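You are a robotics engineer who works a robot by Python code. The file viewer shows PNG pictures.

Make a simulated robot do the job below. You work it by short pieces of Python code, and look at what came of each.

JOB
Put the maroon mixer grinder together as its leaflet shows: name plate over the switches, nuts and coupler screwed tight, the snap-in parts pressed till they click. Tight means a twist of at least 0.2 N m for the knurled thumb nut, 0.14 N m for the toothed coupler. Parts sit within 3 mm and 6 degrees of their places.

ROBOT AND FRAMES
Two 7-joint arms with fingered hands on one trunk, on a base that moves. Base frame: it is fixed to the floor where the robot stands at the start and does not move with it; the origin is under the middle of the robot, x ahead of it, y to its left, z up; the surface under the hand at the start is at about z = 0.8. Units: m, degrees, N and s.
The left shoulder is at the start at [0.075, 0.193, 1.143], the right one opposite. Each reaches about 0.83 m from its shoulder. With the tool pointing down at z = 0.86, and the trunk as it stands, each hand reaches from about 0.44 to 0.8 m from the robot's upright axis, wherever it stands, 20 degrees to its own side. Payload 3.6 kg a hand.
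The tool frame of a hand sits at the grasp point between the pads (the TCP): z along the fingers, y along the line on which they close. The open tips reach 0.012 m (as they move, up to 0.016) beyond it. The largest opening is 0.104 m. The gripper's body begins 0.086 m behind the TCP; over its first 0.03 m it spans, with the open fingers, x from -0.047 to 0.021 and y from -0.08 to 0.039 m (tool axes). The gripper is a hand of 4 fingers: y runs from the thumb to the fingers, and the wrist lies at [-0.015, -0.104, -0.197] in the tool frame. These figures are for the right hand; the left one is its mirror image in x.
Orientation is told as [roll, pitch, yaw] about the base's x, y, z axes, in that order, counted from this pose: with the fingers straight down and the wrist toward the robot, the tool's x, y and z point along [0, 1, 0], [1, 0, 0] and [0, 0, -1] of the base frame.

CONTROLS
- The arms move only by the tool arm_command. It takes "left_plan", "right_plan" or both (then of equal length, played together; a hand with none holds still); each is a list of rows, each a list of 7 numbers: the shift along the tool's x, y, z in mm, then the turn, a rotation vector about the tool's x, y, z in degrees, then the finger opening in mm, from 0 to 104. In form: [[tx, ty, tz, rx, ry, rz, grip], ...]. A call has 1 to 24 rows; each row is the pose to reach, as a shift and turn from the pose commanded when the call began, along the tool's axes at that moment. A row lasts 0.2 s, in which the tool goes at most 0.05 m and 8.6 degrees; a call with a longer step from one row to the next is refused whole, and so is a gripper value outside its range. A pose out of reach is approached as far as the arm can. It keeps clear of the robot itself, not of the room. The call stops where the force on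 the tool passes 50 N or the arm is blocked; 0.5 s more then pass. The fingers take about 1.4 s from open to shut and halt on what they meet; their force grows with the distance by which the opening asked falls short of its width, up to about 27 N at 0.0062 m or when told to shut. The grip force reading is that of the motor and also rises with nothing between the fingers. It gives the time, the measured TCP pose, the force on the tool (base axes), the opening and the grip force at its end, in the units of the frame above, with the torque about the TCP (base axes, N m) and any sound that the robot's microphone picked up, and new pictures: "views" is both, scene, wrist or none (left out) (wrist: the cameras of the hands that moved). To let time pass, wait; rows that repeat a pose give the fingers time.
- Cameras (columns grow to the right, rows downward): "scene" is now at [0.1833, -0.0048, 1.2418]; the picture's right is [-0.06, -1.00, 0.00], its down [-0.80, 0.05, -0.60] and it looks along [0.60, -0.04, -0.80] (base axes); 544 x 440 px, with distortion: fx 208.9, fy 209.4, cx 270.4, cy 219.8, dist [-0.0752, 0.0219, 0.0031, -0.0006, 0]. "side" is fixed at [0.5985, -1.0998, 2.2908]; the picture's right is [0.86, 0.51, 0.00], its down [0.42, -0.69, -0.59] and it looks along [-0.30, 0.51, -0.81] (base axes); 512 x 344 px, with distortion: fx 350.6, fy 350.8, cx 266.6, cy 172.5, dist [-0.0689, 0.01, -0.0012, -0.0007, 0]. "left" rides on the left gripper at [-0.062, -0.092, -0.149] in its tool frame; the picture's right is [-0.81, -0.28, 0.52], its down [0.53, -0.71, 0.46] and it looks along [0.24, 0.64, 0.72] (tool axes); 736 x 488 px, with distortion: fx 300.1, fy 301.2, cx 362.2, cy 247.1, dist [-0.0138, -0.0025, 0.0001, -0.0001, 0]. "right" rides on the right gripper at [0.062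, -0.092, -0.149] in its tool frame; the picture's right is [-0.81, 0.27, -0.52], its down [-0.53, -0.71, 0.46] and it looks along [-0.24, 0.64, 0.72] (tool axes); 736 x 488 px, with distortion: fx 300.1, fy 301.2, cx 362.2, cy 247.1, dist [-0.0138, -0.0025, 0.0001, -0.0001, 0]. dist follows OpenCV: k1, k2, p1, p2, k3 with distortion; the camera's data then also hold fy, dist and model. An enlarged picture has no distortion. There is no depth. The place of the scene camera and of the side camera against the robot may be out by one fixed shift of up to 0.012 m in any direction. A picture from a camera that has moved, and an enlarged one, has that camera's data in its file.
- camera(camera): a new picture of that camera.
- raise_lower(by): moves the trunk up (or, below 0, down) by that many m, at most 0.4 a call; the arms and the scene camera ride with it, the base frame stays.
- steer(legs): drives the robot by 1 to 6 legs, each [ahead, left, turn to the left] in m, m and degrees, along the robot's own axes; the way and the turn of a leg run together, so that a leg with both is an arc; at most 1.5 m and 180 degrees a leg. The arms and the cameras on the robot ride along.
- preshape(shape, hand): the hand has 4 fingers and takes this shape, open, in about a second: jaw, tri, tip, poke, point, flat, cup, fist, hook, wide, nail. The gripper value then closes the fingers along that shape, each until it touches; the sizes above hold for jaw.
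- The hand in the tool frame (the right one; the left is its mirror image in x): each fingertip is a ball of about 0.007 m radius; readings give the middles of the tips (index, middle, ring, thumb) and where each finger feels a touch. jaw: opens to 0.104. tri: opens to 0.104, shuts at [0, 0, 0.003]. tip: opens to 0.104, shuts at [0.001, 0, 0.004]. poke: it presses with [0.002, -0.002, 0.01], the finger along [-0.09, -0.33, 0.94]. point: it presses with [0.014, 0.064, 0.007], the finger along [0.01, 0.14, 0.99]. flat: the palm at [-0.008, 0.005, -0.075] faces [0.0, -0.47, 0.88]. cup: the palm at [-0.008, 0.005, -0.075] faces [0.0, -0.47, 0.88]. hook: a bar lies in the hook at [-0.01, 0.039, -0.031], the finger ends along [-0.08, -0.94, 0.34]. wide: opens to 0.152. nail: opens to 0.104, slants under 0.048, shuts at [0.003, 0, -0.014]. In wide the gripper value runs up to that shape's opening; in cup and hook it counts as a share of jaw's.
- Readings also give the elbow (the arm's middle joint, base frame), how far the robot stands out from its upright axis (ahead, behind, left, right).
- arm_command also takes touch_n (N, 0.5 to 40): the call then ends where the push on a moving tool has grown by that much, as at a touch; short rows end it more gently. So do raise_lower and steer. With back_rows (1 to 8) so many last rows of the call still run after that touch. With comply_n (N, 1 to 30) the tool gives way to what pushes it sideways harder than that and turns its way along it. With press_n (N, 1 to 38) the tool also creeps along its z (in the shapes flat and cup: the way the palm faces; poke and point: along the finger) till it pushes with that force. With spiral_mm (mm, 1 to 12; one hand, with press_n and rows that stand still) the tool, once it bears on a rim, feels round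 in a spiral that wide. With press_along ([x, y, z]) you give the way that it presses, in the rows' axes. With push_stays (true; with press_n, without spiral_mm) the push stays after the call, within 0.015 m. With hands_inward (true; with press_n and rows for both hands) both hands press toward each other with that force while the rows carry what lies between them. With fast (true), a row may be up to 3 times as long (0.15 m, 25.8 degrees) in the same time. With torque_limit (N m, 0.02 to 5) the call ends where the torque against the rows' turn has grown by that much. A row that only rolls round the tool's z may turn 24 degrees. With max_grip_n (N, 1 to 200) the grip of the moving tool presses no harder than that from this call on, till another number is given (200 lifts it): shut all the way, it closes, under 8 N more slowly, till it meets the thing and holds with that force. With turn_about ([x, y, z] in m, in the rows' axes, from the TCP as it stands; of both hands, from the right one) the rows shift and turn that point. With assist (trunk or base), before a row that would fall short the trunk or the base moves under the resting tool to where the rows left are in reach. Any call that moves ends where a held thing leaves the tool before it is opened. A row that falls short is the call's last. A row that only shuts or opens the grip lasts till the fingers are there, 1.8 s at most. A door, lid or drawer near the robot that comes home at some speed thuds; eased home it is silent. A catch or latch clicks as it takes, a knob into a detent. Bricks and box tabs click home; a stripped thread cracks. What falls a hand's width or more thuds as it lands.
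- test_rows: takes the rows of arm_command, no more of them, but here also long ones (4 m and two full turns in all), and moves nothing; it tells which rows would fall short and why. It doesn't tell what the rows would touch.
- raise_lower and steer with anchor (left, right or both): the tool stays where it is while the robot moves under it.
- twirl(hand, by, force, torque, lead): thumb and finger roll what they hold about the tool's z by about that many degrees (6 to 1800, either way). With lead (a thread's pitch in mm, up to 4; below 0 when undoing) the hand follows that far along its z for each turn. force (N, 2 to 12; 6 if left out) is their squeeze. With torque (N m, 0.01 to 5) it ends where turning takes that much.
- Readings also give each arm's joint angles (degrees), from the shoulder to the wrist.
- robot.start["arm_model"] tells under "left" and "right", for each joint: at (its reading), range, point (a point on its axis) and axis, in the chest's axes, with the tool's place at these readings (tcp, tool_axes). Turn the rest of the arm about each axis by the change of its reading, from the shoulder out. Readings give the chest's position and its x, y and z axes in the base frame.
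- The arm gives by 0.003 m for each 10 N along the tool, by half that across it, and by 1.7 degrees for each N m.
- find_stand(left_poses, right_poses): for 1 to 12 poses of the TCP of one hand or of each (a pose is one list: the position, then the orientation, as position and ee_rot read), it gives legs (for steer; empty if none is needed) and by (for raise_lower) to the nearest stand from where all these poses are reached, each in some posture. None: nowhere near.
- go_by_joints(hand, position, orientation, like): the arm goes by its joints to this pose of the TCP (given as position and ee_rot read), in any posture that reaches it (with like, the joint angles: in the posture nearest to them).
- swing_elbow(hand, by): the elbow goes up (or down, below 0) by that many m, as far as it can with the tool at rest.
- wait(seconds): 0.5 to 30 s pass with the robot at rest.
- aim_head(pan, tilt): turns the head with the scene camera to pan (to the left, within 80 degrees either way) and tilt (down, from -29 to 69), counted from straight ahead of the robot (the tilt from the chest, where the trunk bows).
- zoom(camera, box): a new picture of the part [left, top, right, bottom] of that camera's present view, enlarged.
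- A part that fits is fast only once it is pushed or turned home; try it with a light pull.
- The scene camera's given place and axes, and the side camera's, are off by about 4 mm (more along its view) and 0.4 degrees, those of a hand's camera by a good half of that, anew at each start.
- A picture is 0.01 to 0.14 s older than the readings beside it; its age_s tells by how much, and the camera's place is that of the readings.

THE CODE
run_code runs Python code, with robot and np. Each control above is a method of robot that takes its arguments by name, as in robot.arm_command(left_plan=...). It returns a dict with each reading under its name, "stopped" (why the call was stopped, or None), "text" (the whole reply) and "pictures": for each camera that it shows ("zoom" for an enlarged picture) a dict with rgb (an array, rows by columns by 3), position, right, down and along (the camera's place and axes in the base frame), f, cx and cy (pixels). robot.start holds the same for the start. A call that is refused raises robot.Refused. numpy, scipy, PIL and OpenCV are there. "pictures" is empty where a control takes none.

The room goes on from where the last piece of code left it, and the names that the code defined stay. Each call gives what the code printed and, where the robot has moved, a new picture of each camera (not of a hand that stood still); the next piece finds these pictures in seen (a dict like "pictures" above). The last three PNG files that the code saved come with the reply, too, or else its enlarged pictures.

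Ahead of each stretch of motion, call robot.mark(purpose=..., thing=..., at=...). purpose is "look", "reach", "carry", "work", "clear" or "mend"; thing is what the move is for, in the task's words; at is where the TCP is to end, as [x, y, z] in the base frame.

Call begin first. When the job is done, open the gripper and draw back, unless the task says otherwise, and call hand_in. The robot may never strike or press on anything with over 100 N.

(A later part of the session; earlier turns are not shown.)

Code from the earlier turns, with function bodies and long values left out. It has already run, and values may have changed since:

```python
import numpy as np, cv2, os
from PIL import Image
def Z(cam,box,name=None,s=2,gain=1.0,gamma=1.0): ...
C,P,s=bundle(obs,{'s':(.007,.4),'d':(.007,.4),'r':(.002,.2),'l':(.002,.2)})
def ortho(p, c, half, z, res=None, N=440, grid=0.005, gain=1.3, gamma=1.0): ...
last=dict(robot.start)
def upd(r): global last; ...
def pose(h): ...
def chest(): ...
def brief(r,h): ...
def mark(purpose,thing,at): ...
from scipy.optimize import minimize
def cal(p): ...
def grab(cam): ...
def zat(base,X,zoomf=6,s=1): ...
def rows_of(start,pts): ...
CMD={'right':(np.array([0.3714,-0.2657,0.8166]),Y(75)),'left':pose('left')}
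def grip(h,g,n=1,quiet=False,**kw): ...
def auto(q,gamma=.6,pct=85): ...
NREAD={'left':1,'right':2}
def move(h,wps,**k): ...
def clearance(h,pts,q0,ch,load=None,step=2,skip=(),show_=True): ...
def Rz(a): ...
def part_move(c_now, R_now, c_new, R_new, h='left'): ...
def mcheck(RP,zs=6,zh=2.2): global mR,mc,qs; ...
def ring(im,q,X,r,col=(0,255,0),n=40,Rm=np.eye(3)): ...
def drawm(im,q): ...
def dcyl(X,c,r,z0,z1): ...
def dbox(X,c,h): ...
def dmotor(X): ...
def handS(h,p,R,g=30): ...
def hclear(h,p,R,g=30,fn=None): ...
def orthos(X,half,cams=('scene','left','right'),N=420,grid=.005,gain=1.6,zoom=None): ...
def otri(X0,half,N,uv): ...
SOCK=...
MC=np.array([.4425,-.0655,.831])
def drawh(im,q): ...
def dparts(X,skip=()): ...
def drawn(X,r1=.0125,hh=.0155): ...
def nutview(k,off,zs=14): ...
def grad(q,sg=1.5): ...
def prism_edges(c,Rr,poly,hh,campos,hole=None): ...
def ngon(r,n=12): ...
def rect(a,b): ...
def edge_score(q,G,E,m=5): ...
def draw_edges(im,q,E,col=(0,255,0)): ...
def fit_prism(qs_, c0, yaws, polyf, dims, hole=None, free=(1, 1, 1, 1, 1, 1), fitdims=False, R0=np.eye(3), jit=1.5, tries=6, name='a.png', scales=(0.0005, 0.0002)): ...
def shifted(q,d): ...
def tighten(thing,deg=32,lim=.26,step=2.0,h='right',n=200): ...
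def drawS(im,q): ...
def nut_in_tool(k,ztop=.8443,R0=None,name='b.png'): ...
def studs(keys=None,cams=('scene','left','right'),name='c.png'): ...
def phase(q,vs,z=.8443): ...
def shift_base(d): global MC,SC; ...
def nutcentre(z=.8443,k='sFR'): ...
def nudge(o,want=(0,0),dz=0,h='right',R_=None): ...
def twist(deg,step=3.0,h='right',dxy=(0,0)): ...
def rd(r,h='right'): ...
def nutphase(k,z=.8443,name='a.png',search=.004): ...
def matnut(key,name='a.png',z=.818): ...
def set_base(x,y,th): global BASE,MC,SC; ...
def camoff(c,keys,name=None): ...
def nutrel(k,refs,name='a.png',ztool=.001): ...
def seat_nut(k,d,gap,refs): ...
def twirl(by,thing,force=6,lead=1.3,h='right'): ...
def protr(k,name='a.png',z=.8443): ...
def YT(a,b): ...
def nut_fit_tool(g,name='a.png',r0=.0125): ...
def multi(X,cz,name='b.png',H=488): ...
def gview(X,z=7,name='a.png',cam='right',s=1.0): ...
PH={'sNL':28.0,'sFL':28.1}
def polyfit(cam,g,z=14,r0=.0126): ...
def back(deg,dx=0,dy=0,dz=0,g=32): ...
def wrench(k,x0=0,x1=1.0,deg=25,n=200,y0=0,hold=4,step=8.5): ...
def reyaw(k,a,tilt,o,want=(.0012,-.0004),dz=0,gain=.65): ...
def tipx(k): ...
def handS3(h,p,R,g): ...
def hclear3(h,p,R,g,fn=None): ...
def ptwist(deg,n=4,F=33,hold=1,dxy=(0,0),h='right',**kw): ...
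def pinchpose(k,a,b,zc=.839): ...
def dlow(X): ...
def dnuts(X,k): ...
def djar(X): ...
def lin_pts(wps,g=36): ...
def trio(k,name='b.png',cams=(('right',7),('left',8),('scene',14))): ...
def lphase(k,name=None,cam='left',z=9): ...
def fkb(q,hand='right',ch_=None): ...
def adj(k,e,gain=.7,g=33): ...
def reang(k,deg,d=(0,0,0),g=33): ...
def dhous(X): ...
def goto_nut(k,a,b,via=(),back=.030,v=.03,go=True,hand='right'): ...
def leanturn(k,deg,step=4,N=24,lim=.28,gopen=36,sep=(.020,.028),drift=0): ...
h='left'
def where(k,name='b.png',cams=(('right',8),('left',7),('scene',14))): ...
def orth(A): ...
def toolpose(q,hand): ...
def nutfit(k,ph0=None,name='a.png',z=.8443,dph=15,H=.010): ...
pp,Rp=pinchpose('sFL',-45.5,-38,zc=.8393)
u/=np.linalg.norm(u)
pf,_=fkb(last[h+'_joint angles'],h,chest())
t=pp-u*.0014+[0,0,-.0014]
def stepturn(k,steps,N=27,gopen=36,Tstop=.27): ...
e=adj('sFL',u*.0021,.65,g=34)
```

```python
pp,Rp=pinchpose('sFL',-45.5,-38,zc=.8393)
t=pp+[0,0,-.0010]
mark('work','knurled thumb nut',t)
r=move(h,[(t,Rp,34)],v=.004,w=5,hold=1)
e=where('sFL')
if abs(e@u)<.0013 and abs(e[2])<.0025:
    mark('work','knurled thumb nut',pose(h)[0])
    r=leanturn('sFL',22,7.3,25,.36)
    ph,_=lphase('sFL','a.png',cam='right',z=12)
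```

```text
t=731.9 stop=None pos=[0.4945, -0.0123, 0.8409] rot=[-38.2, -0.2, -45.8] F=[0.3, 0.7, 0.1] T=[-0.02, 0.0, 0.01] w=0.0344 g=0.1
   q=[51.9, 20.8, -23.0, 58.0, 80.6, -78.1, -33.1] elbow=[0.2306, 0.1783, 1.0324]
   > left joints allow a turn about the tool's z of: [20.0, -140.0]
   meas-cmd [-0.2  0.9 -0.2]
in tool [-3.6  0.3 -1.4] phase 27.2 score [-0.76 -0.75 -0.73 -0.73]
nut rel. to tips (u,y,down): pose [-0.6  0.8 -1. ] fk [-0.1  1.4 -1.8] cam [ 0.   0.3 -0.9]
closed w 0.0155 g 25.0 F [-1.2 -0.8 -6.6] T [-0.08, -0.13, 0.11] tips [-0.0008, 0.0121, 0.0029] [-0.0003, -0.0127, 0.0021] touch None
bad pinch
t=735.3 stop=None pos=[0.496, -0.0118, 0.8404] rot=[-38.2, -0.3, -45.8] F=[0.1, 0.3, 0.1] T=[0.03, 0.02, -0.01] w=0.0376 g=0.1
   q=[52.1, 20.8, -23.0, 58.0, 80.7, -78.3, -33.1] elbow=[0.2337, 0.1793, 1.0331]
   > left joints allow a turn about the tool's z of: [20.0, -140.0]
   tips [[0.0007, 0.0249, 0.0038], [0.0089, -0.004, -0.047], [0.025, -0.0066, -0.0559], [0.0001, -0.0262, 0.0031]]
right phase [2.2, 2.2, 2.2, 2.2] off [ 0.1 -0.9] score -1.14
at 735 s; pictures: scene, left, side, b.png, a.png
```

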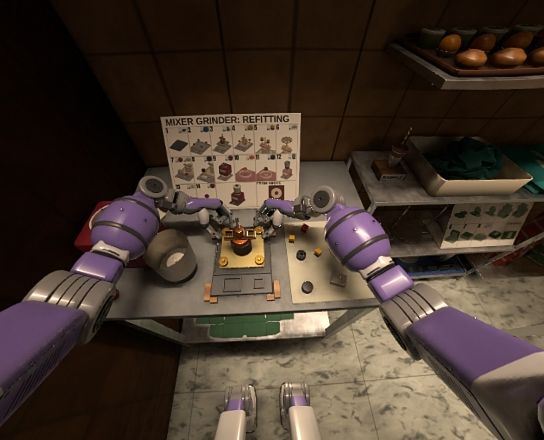

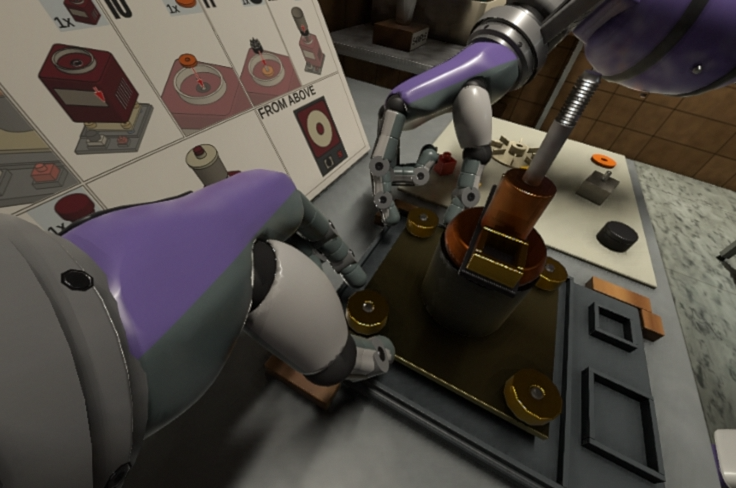

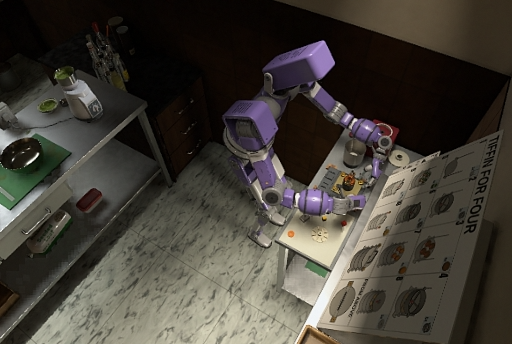

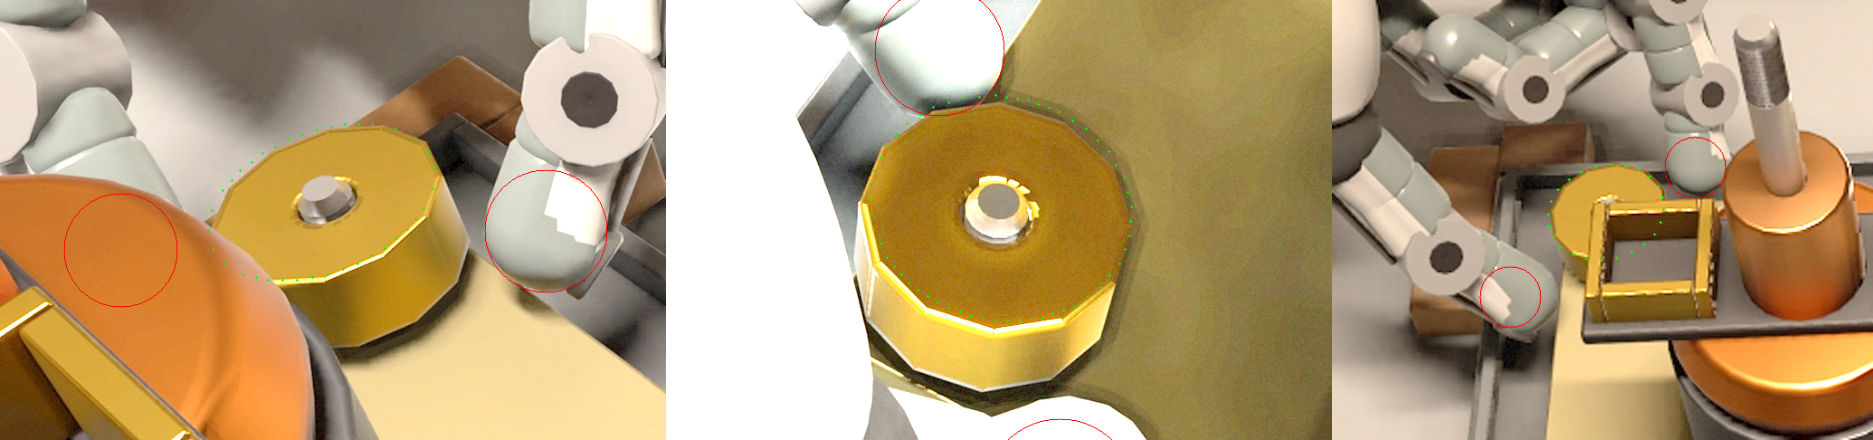

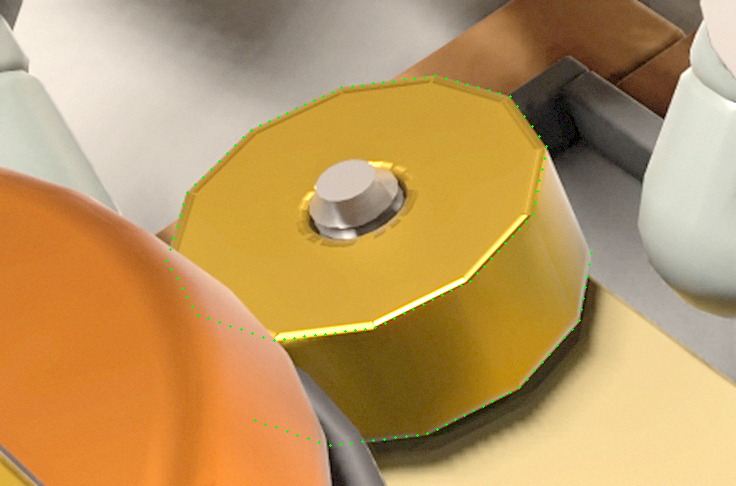

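```python
pp,Rp=pinchpose('sFL',-42.5,-37,zc=.8393); u=Rp[:,0].copy(); u[2]=0; u/=np.linalg.norm(u)
pf,_=fkb(last[h+'_joint angles'],h,chest()); print('cmd-fk',np.round((CMD[h][0]-pf)*1000,1))
t=pp+[0,0,.0018]+(CMD[h][0]-pf)*[.5,.5,0]
mark('mend','knurled thumb nut',t)
r=move(h,[(t,Rp,34)],v=.002,w=3,hold=1)
e=where('sFL')
_=clearance(h,[(*pose(h),35)],np.array(last[h+'_joint angles']),chest(),skip=('motor',),show_=False)
```

```text
cmd-fk [ 0.2 -0.4 -1.1]
t=736.5 stop=None pos=[0.4965, -0.0135, 0.8424] rot=[-37.1, 0.1, -42.4] F=[-0.4, -0.3, 0.1] T=[-0.03, -0.02, 0.01] w=0.0335 g=0.1
   q=[49.3, 22.0, -22.4, 63.7, 79.0, -75.5, -28.2] elbow=[0.2224, 0.1813, 1.0235]
   > left joints allow a turn about the tool's z of: [30.0, -140.0]
   meas-cmd [ 1.9 -0.1 -1.5]
in tool [-2.3 -0.3  1.7] phase 1.3 score [-0.82 -0.82 -0.82 -0.82]
nut rel. to tips (u,y,down): pose [-1.2 -1.7  0.5] fk [-0.1  0.4  1.7] cam [-0.6 -0.8  1.4]
  min: wall/elbow@0 126, back/mcp@0 295, leaf/ringf@0 68, housing/fore@0 18, jar/fore@0 19, table/ringf@0 41, trunk/@0 171 | margin 40 err 0.1
at 736 s; pictures: scene, left, side, b.png
```

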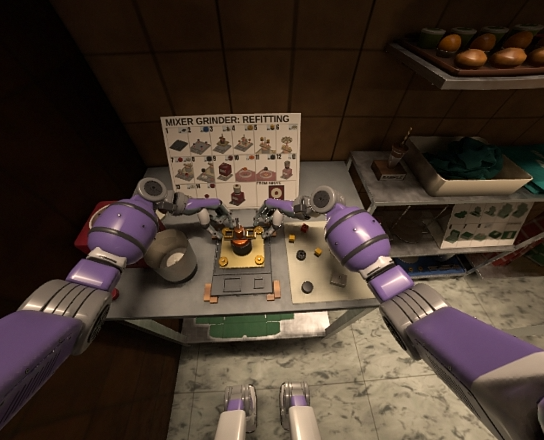

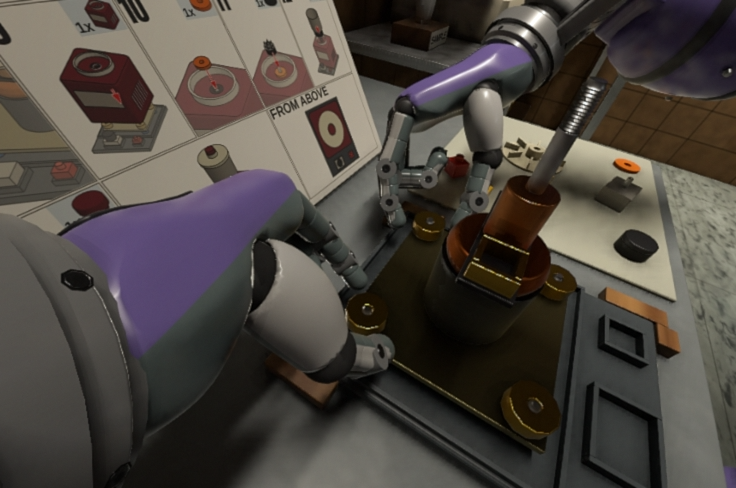

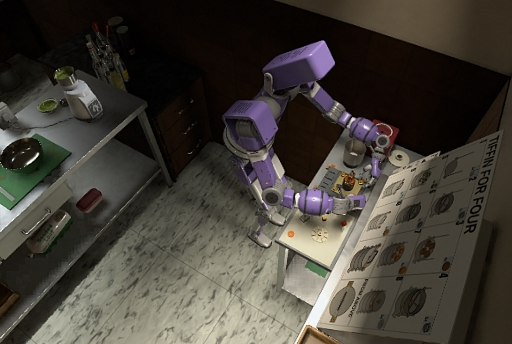

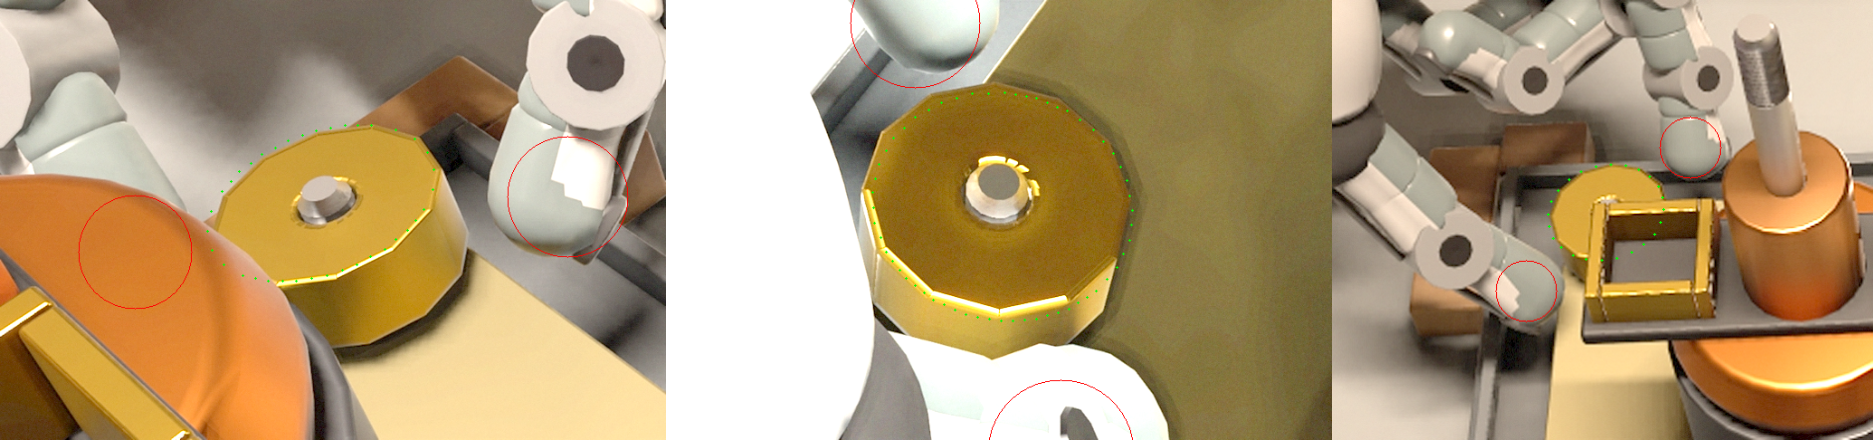

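```python
mark('work','knurled thumb nut',pose(h)[0])
r=leanturn('sFL',24,6,25,.36)
ph,_=lphase('sFL','a.png',cam='right',z=12)
```

```text
closed w 0.0166 g 24.8 F [-0.2 -1.8 -0.4] T [0.01, 0.03, 0.01] tips [-0.0002, 0.0157, 0.0042] [0.0003, -0.0176, 0.0026] touch [[-0.001, 0.0118, 0.0033], None, None, [0.0007, -0.0117, 0.003]]
turned -24.0 stop None F [ 0.8 -0.3 -1.3] T(nut) [-0.092 -0.048  0.24 ] w 0.0169 g 25.6 tips [0.0005, 0.0144, 0.0021] [-0.0045, -0.0183, 0.0031] touch [[-0.0007, 0.0105, 0.0043], None, None, [-0.0026, -0.0127, 0.003]] | 
t=740.6 stop=None pos=[0.4951, -0.0137, 0.8442] rot=[-37.0, 0.0, -66.6] F=[-0.8, 0.1, 0.9] T=[-0.06, 0.01, 0.0] w=0.0365 g=0.1
   q=[69.2, 12.3, -29.7, 27.9, 79.9, -90.3, -58.1] elbow=[0.3029, 0.1283, 1.0887]
   > left joints allow a turn about the tool's z of: [0.0, -140.0]
right phase [26.3, 26.3, 26.3, 26.3] off [ 0.1 -0.9] score -1.11
at 741 s; pictures: scene, left, side, a.png
```

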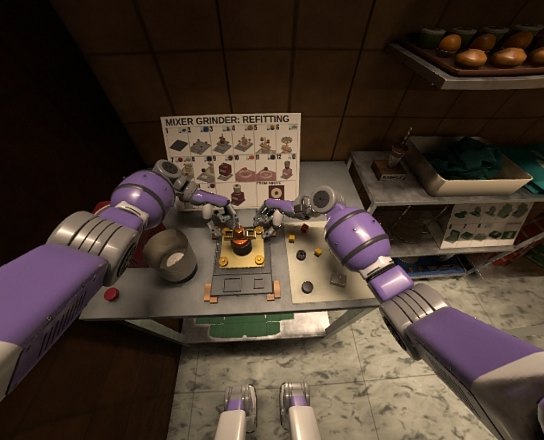

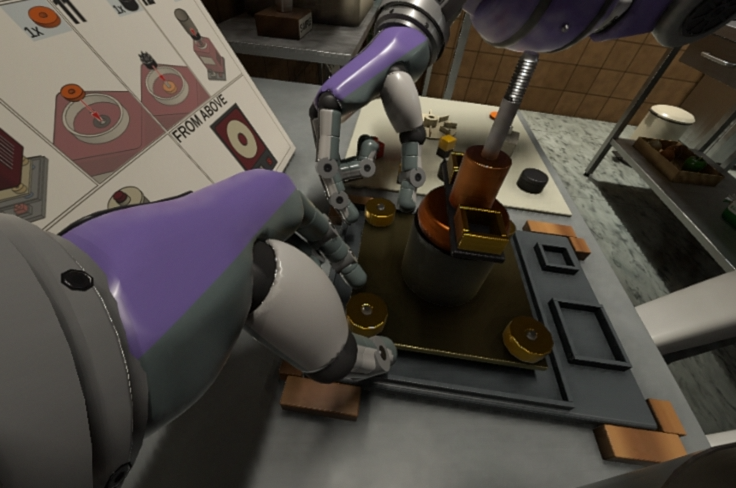

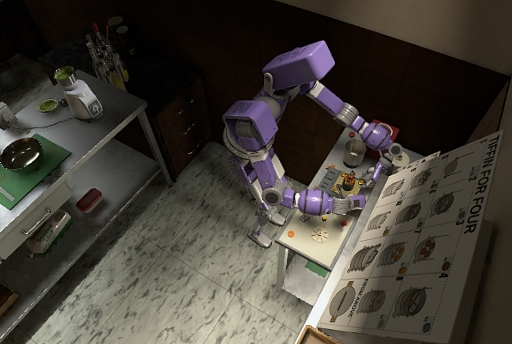

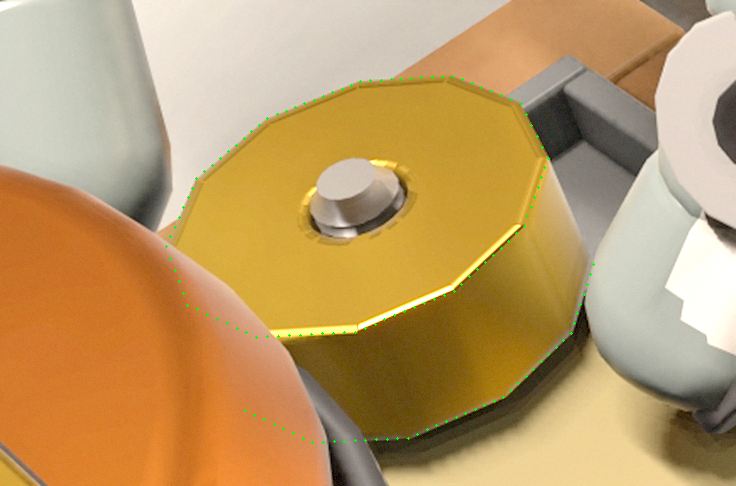

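```python
PH['sFL']=26.3
qs=grab('scene'); qr=grab('right'); ql=grab('left')
ims=[auto(cal(zat(qs,P['br1']-[0,0,.012],16))),auto(cal(zat(qs,P['br2']-[0,0,.012],16))),auto(cal(zat(qs,MC+[0,0,.075],10)))]
Image.fromarray(np.hstack(ims)).save('a.png')
Image.fromarray(np.hstack([auto(cal(zat(qr,SOCK['bR'],5))),auto(cal(zat(ql,SOCK['bL'],5)))])).save('b.png')
q=Z('scene',[225,125,305,185]); Image.fromarray(cv2.resize(auto(q),None,fx=1.8,fy=1.8)).save('c.png')
```

```text
at 741 s; pictures: a.png, b.png, c.png
```

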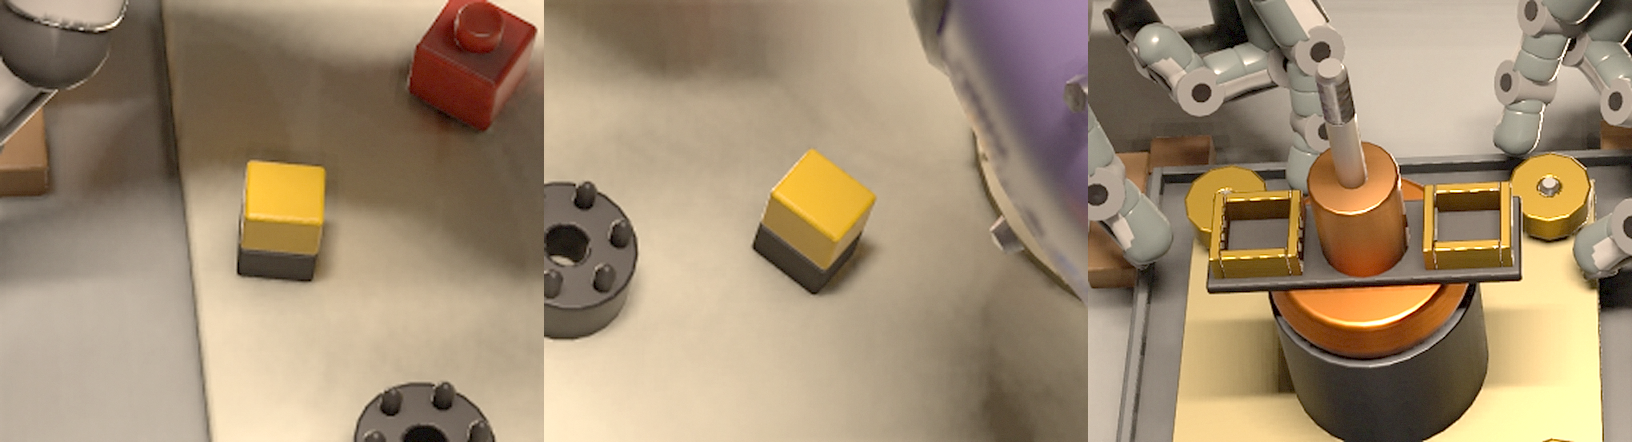

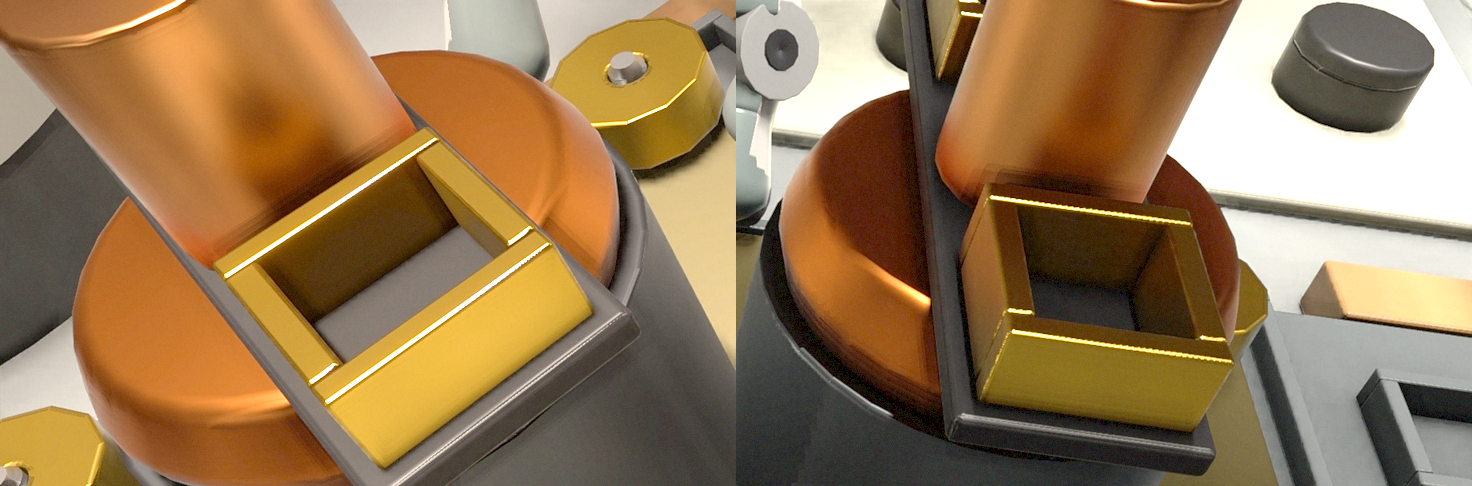

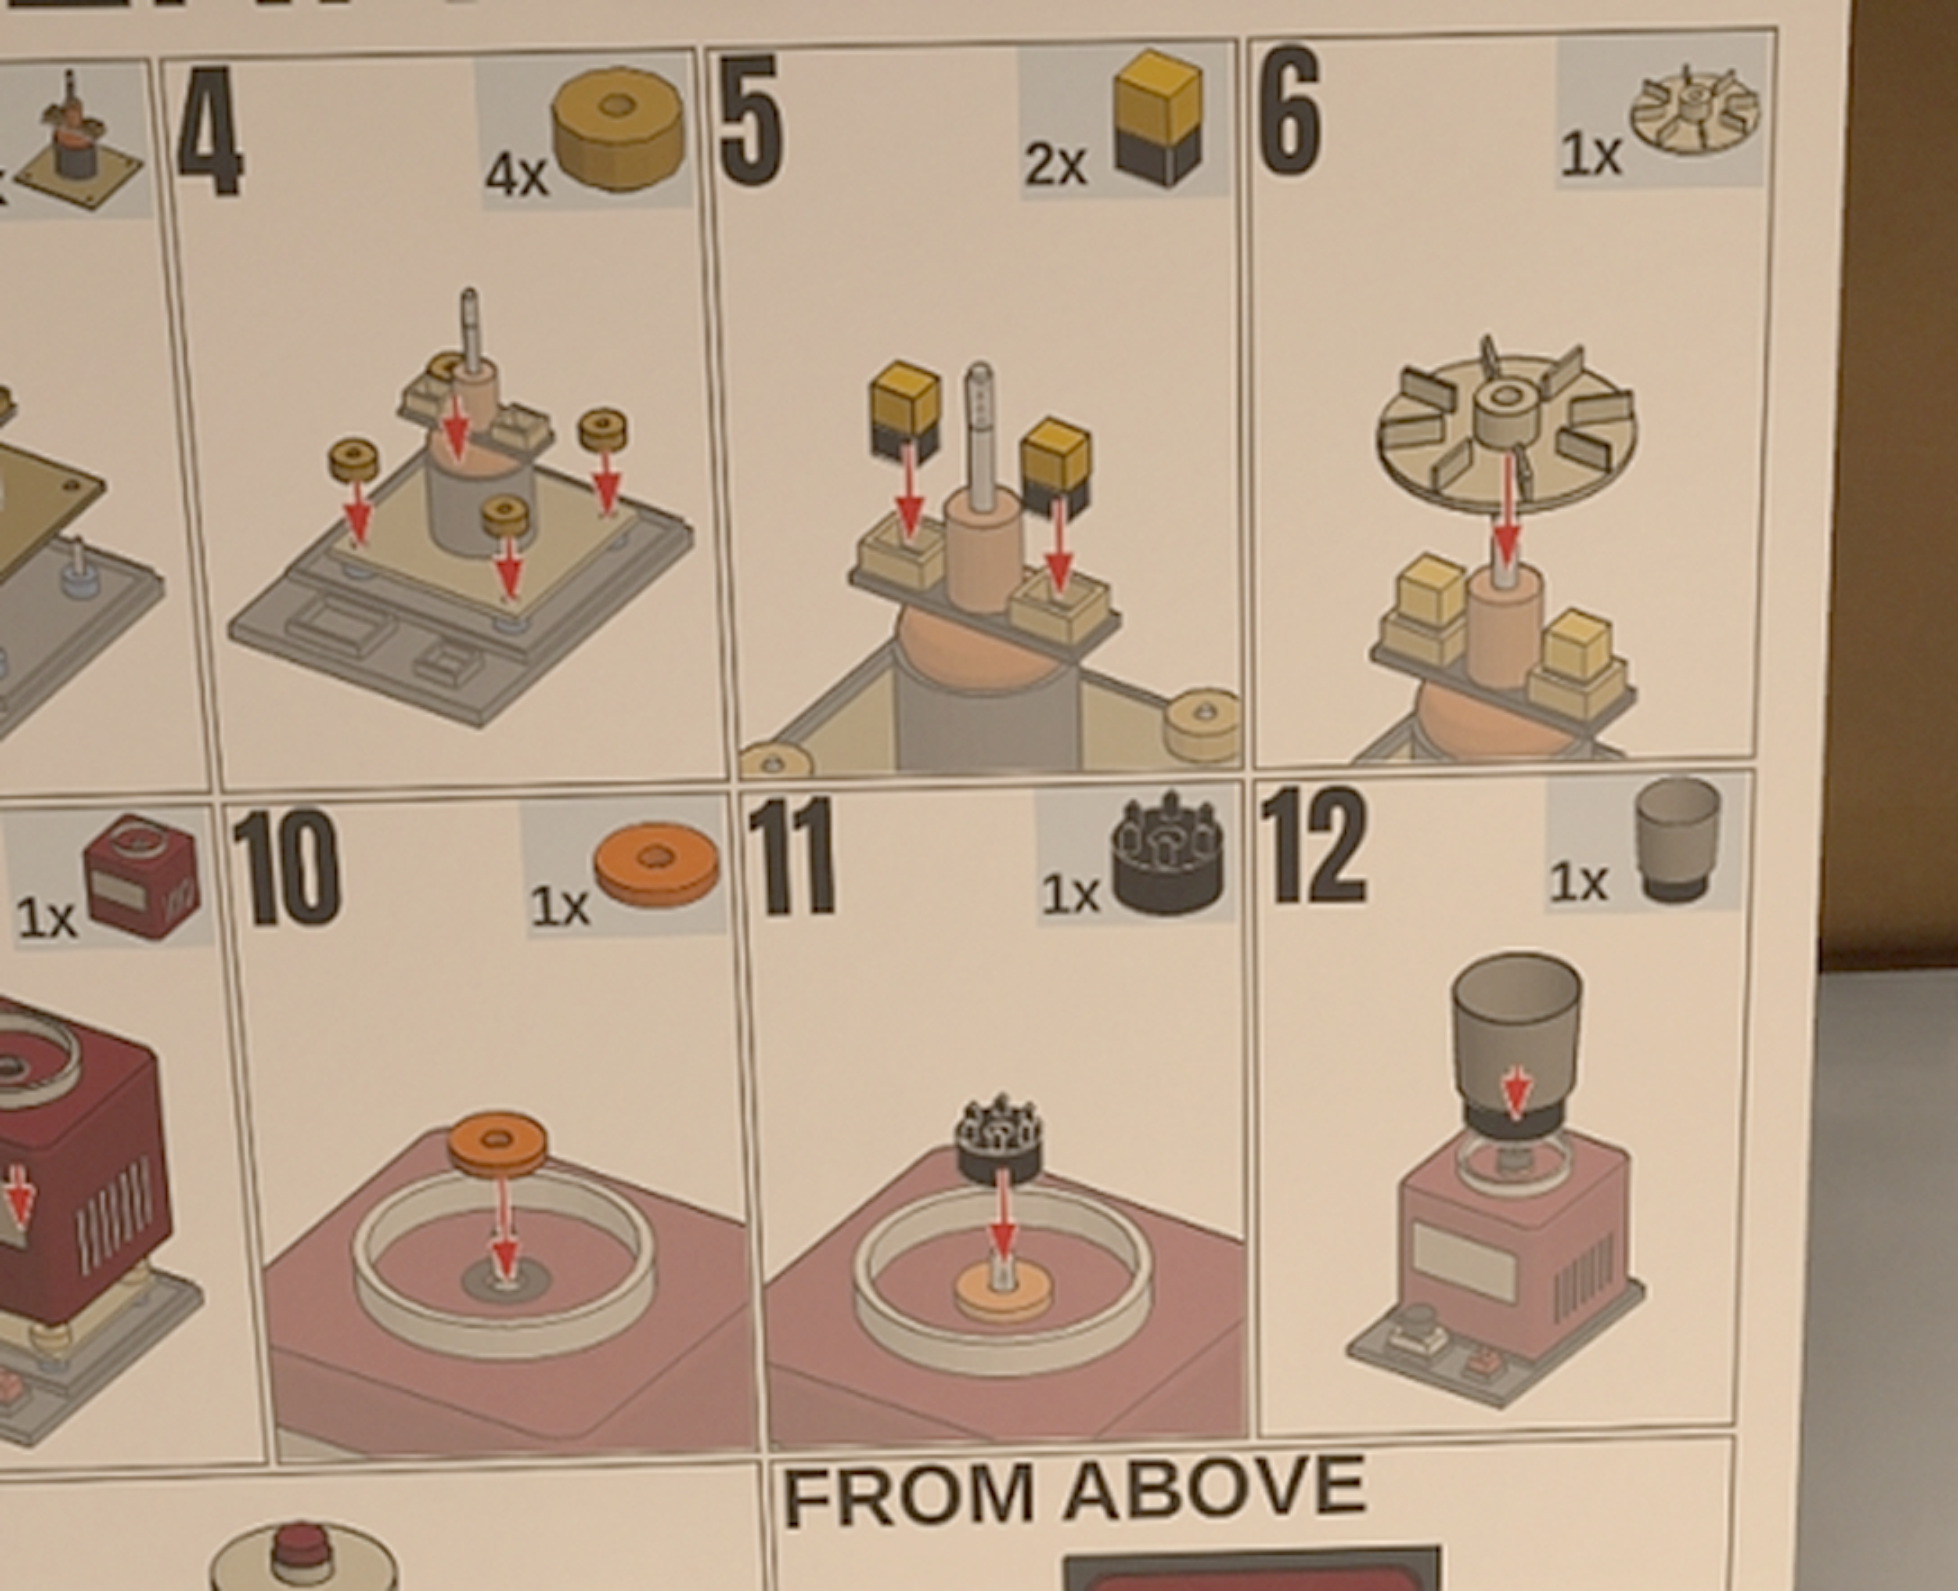

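```python
qd=grab('side')
B1=fit_prism([cal(zat(qs,P['br1']-[0,0,.012],16)),cal(zat(qr,P['br1']-[0,0,.012],6))] if zat(qr,P['br1'],6) is not None else [cal(zat(qs,P['br1']-[0,0,.012],16))],np.array([.4704,-.211,.8325]),[-7],lambda a:rect(a,a),(.015,.026),free=(1,1,0,0,0,1),fitdims=True,name='a.png')
B2=fit_prism([cal(zat(qs,P['br2']-[0,0,.012],16))],np.array([.4207,-.2835,.8325]),[45],lambda a:rect(a,a),(.015,.026),free=(1,1,0,0,0,1),fitdims=True,name='b.png')
def sock_edges(c,yaw,wi,wo,hh,campos,wi2=None,wo2=None):
    E=prism_edges(c,Rz(yaw),rect(wo,wo2 or wo),hh,campos); E2=prism_edges(c,Rz(yaw),rect(wi,wi2 or wi),0,campos); return np.vstack([E,E2])
def fit_edges(qs_,mk,x0,steps,sig=(2.5,1.2),name=None,ntry=1,jit=0):
    rs=np.random.RandomState(1); x0=np.array(x0,float); steps=np.array(steps,float); fr=steps>0
    c=[x0+(rs.randn(len(x0))*steps*jit if i else 0) for i in range(ntry)]
    for s_ in sig:
        Gs=[grad(q,s_) for q in qs_]; nm=[np.mean((G[0]**2+G[1]**2).sum(2)**.25) for G in Gs]; out=[]
        for xx in c:
            def f(y):
                x=xx.copy(); x[fr]=y; return -sum(edge_score(q,G,mk(x,q),m=8)/n_ for q,G,n_ in zip(qs_,Gs,nm))
            y0=xx[fr]; s=minimize(f,y0,method='Nelder-Mead',options=dict(xatol=.02,fatol=1e-4,maxfev=500,initial_simplex=np.vstack([y0,y0+np.diag(steps[fr])*s_/sig[0]]))); x=xx.copy(); x[fr]=s.x; out.append((s.fun,x))
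        out.sort(key=lambda a:a[0]); c=[o[1] for o in out[:2]]
    x=c[0]; ims=[]
    for q in qs_: im=auto(q); draw_edges(im,q,mk(x,q)); ims.append(cv2.resize(im,(int(im.shape[1]*440/im.shape[0]),440)))
    if name and ims: Image.fromarray(np.hstack(ims)).save(name)
    return x,-out[0][0],ims
ims=[]
for k,qq,z in (('bL',ql,6),('bR',qr,6),('bL',qs,16),('bR',qs,16)):
    q=cal(zat(qq,SOCK[k],z)); x,s,im=fit_edges([q],lambda x,q:sock_edges(SOCK[k]+[x[0]/1000,x[1]/1000,0],x[2],x[3]/1000,x[4]/1000,x[5]/1000,q['position']),[0,0,0,16.5,21.5,10],[.8,.8,1.5,.5,.5,.5],sig=(4,1.5),ntry=6,jit=1.2); ims+=im
    print(k,qq['cam'],np.round(x,2),round(s,2))
Image.fromarray(np.hstack(ims)).save('c.png')
```

```text
prism [ 0.472  -0.2128  0.8325] rpy [ 0.   0.  -8.5] dims [14.9 26.2] score 4.75
prism [ 0.4195 -0.2837  0.8325] rpy [ 0.   0.  46.8] dims [15.2 21.2] score 3.29
bL left [-0.66  3.28  0.29 17.86 22.53  9.78] 2.19
bR right [ 1.4  -1.66  0.63 18.35 18.35 12.48] 2.94
bL scene [-0.62 -1.62  0.83 15.75 20.66  9.75] 2.42
bR scene [-0.66  0.73 -0.32 15.86 20.67  9.69] 2.48
at 741 s; pictures: a.png, b.png
```

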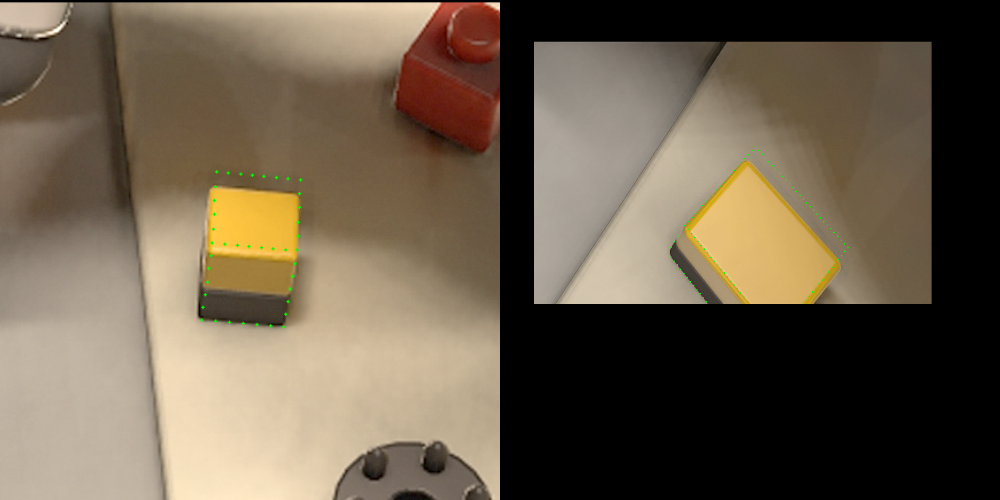

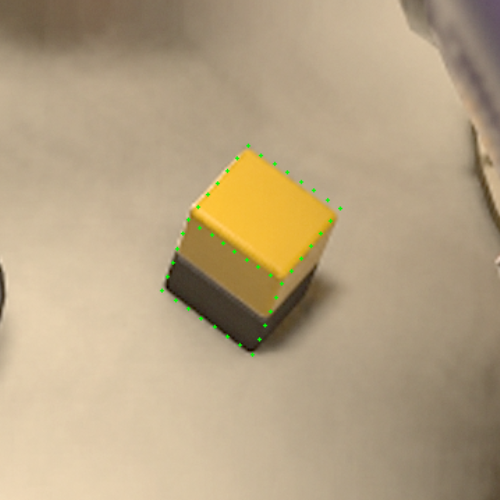

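```python
out=[]
for k,qq in (('bL',ql),('bR',qr)):
    qz=[cal(zat(qq,SOCK[k],6)),cal(zat(qs,SOCK[k],16))]
    x,s,im=fit_edges(qz,lambda x,q:sock_edges(SOCK[k]+x[:3]/1000,x[3],x[4]/1000,x[5]/1000,x[6]/1000,q['position']),[0,0,-2,0,15.8,20.7,9.8],[.8,.8,1.2,1.,.3,.3,.3],sig=(6,3,1.5),ntry=10,jit=1.2); out.append(np.hstack(im))
    print(k,np.round(x,2),round(s,2),np.round(SOCK[k]+x[:3]/1000,4))
Image.fromarray(np.vstack(out)).save('c.png')
ims=[]
for k,yw in (('br1',-8),('br2',46)):
    c0=np.array([*P[k][:2],.8285]); x,s,im=fit_edges([cal(zat(qs,c0-[0,0,.011],18))],lambda x,q:prism_edges(np.array([c0[0]+x[0]/1000,c0[1]+x[1]/1000,.8065+x[4]/1000]),Rz(x[2]),rect(x[3]/1000,x[3]/1000),x[4]/1000,q['position']),[1,0,yw,14.8,22],[1,1,2,.4,.6],sig=(4,1.5),ntry=8,jit=1.2); ims+=im
    print(k,np.round(x,2),round(s,2)); P[k+'f']=(np.array([c0[0]+x[0]/1000,c0[1]+x[1]/1000,.8065+x[4]/1000]),x[2])
Image.fromarray(np.hstack(ims)).save('a.png'); print(P['br1f'],P['br2f'])
print(studs(cams=('scene',),name=None))
```

```text
bL [ 0.06  0.17 -2.89  0.75 18.33 18.32 10.03] 4.92 [ 0.4428 -0.0366  0.9031]
bR [-0.08 -1.45 -1.02  0.54 16.24 20.63 10.02] 5.26 [ 0.4428 -0.0942  0.905 ]
br1 [ 1.87 -1.77 -9.39 15.71 20.36] 3.24
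br2 [ 1.17 -1.75 44.53 15.44 22.61] 3.29
(array([ 0.4723, -0.2126,  0.8269]), -9.387058792099864) (array([ 0.4219, -0.2853,  0.8291]), 44.52690333171758)
scene {'sFL': (-0.3, -2.1), 'sFR': (-0.3, -0.5), 'sNL': (-0.2, -0.4), 'sNR': (-0.2, -0.6)}
{('scene', 'sFL'): array([-0.3, -2.1]), ('scene', 'sFR'): array([-0.3, -0.5]), ('scene', 'sNL'): array([-0.2, -0.4]), ('scene', 'sNR'): array([-0.2, -0.6])}
at 741 s; pictures: c.png, a.png
```

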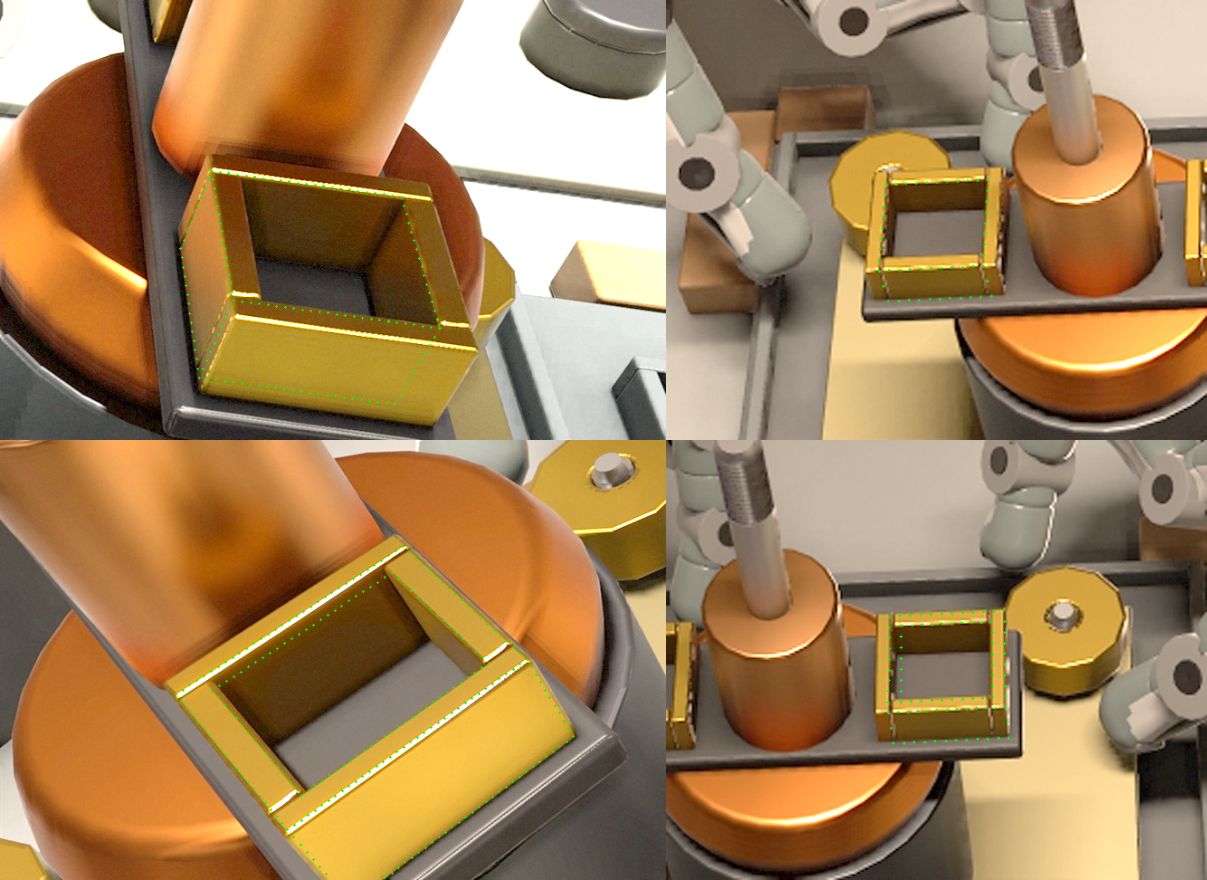

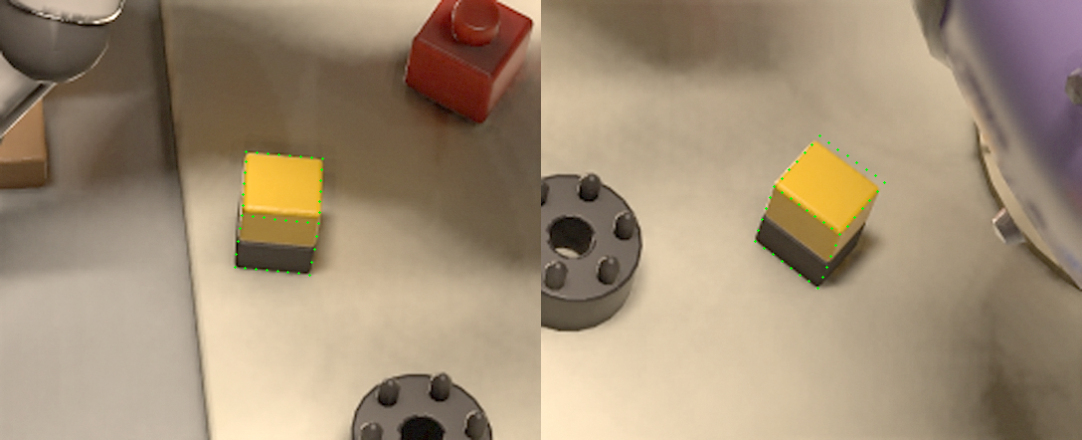

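```python
out=[]
for k,qq in (('bL',ql),('bR',qr)):
  row=[]
  for qz,st in ((cal(zat(qq,SOCK[k],6)),0),(cal(zat(qs,SOCK[k],18)),0)):
    x,s,im=fit_edges([qz],lambda x,q:sock_edges(SOCK[k]+[x[0]/1000,x[1]/1000,-.001],x[2],x[3]/1000,(x[3]+2*x[5])/1000,x[6]/1000,q['position'],x[4]/1000,(x[4]+2*x[5])/1000),[0,0,0,17,15,2.5,10],[1,1,1.,.4,.4,.1,.3],sig=(6,3,1.5),ntry=12,jit=1.3); row+=im
    print(k,qz['cam'],np.round(x,2),round(s,2))
  out.append(np.hstack(row))
Image.fromarray(np.vstack(out)).save('c.png')
ims=[]
for k,yw in (('br1',-8),('br2',46)):
    c0=np.array([*P[k][:2],.8285]); best_=[]
    for d in ((14,16),(16,14)):
        best_.append(fit_edges([cal(zat(qs,c0-[0,0,.011],18))],lambda x,q:prism_edges(np.array([c0[0]+x[0]/1000,c0[1]+x[1]/1000,.8065+x[5]/1000]),Rz(x[2]),rect(x[3]/1000,x[4]/1000),x[5]/1000,q['position']),[1.2,-1.5,yw,*d,22],[.8,.8,2,.4,.4,.6],sig=(4,1.5),ntry=8,jit=1.2))
    x,s,im=max(best_,key=lambda a:a[1]); ims+=im
    print(k,np.round(x,2),[round(b[1],2) for b in best_]); P[k+'f']=(np.array([c0[0]+x[0]/1000,c0[1]+x[1]/1000,.8065+x[5]/1000]),x[2],x[3],x[4])
Image.fromarray(np.hstack(ims)).save('a.png'); print(P['br1f'],P['br2f'])
```

```text
bL left [-0.44  3.18 -0.02 16.41 15.74  2.32  9.97] 2.29
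bL scene [ 0.05 -1.42  1.04 15.9  15.65  2.49  9.64] 2.43
bR right [ 0.06 -0.44  0.54 15.77 17.5   2.59 10.04] 2.91
bR scene [-1.24 -0.3   0.36 18.44 18.22 -0.02 13.31] 3.02
br1 [ 0.97 -1.55 -9.53 13.83 15.99 22.85] [3.69, 3.68]
br2 [ 0.45 -1.2  44.64 15.71 13.74 22.91] [3.8, 3.8]
(array([ 0.4714, -0.2124,  0.8293]), -9.5329527859257, 13.829745649414521, 15.992985392564934) (array([ 0.4212, -0.2847,  0.8294]), 44.64014262328658, 15.70938050163523, 13.736168520705478)
at 741 s; pictures: c.png, a.png
```

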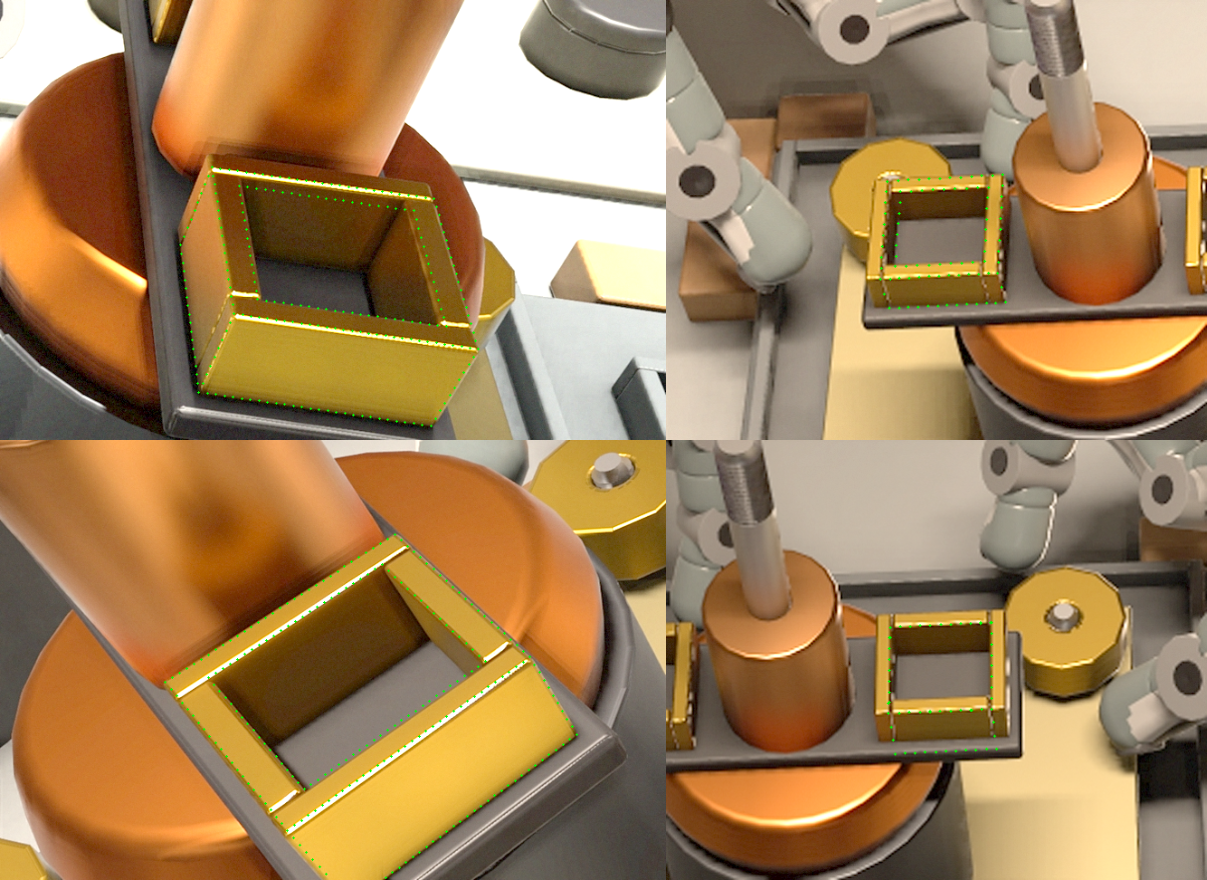

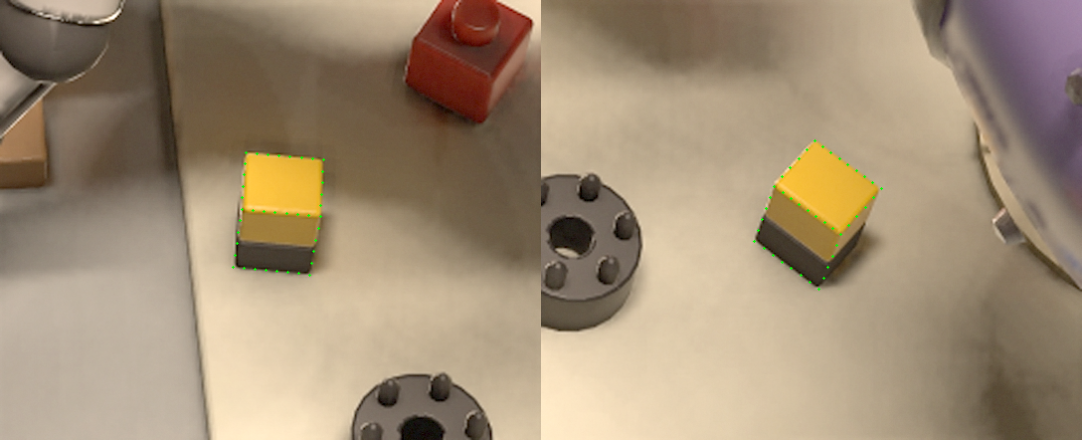

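```python
ims=[]
for k,qq,z in (('bL',ql,6),('bL',qs,18),('bR',qr,6),('bR',qs,18)):
    q=cal(zat(qq,SOCK[k],z)); q['rgb']=auto(q); ims.append(ortho(q,SOCK[k],.016,.9055,N=480,grid=0.002))
Image.fromarray(np.vstack([np.hstack(ims[:2]),np.hstack(ims[2:])])).save('a.png')
```

```text
at 741 s; pictures: a.png
```

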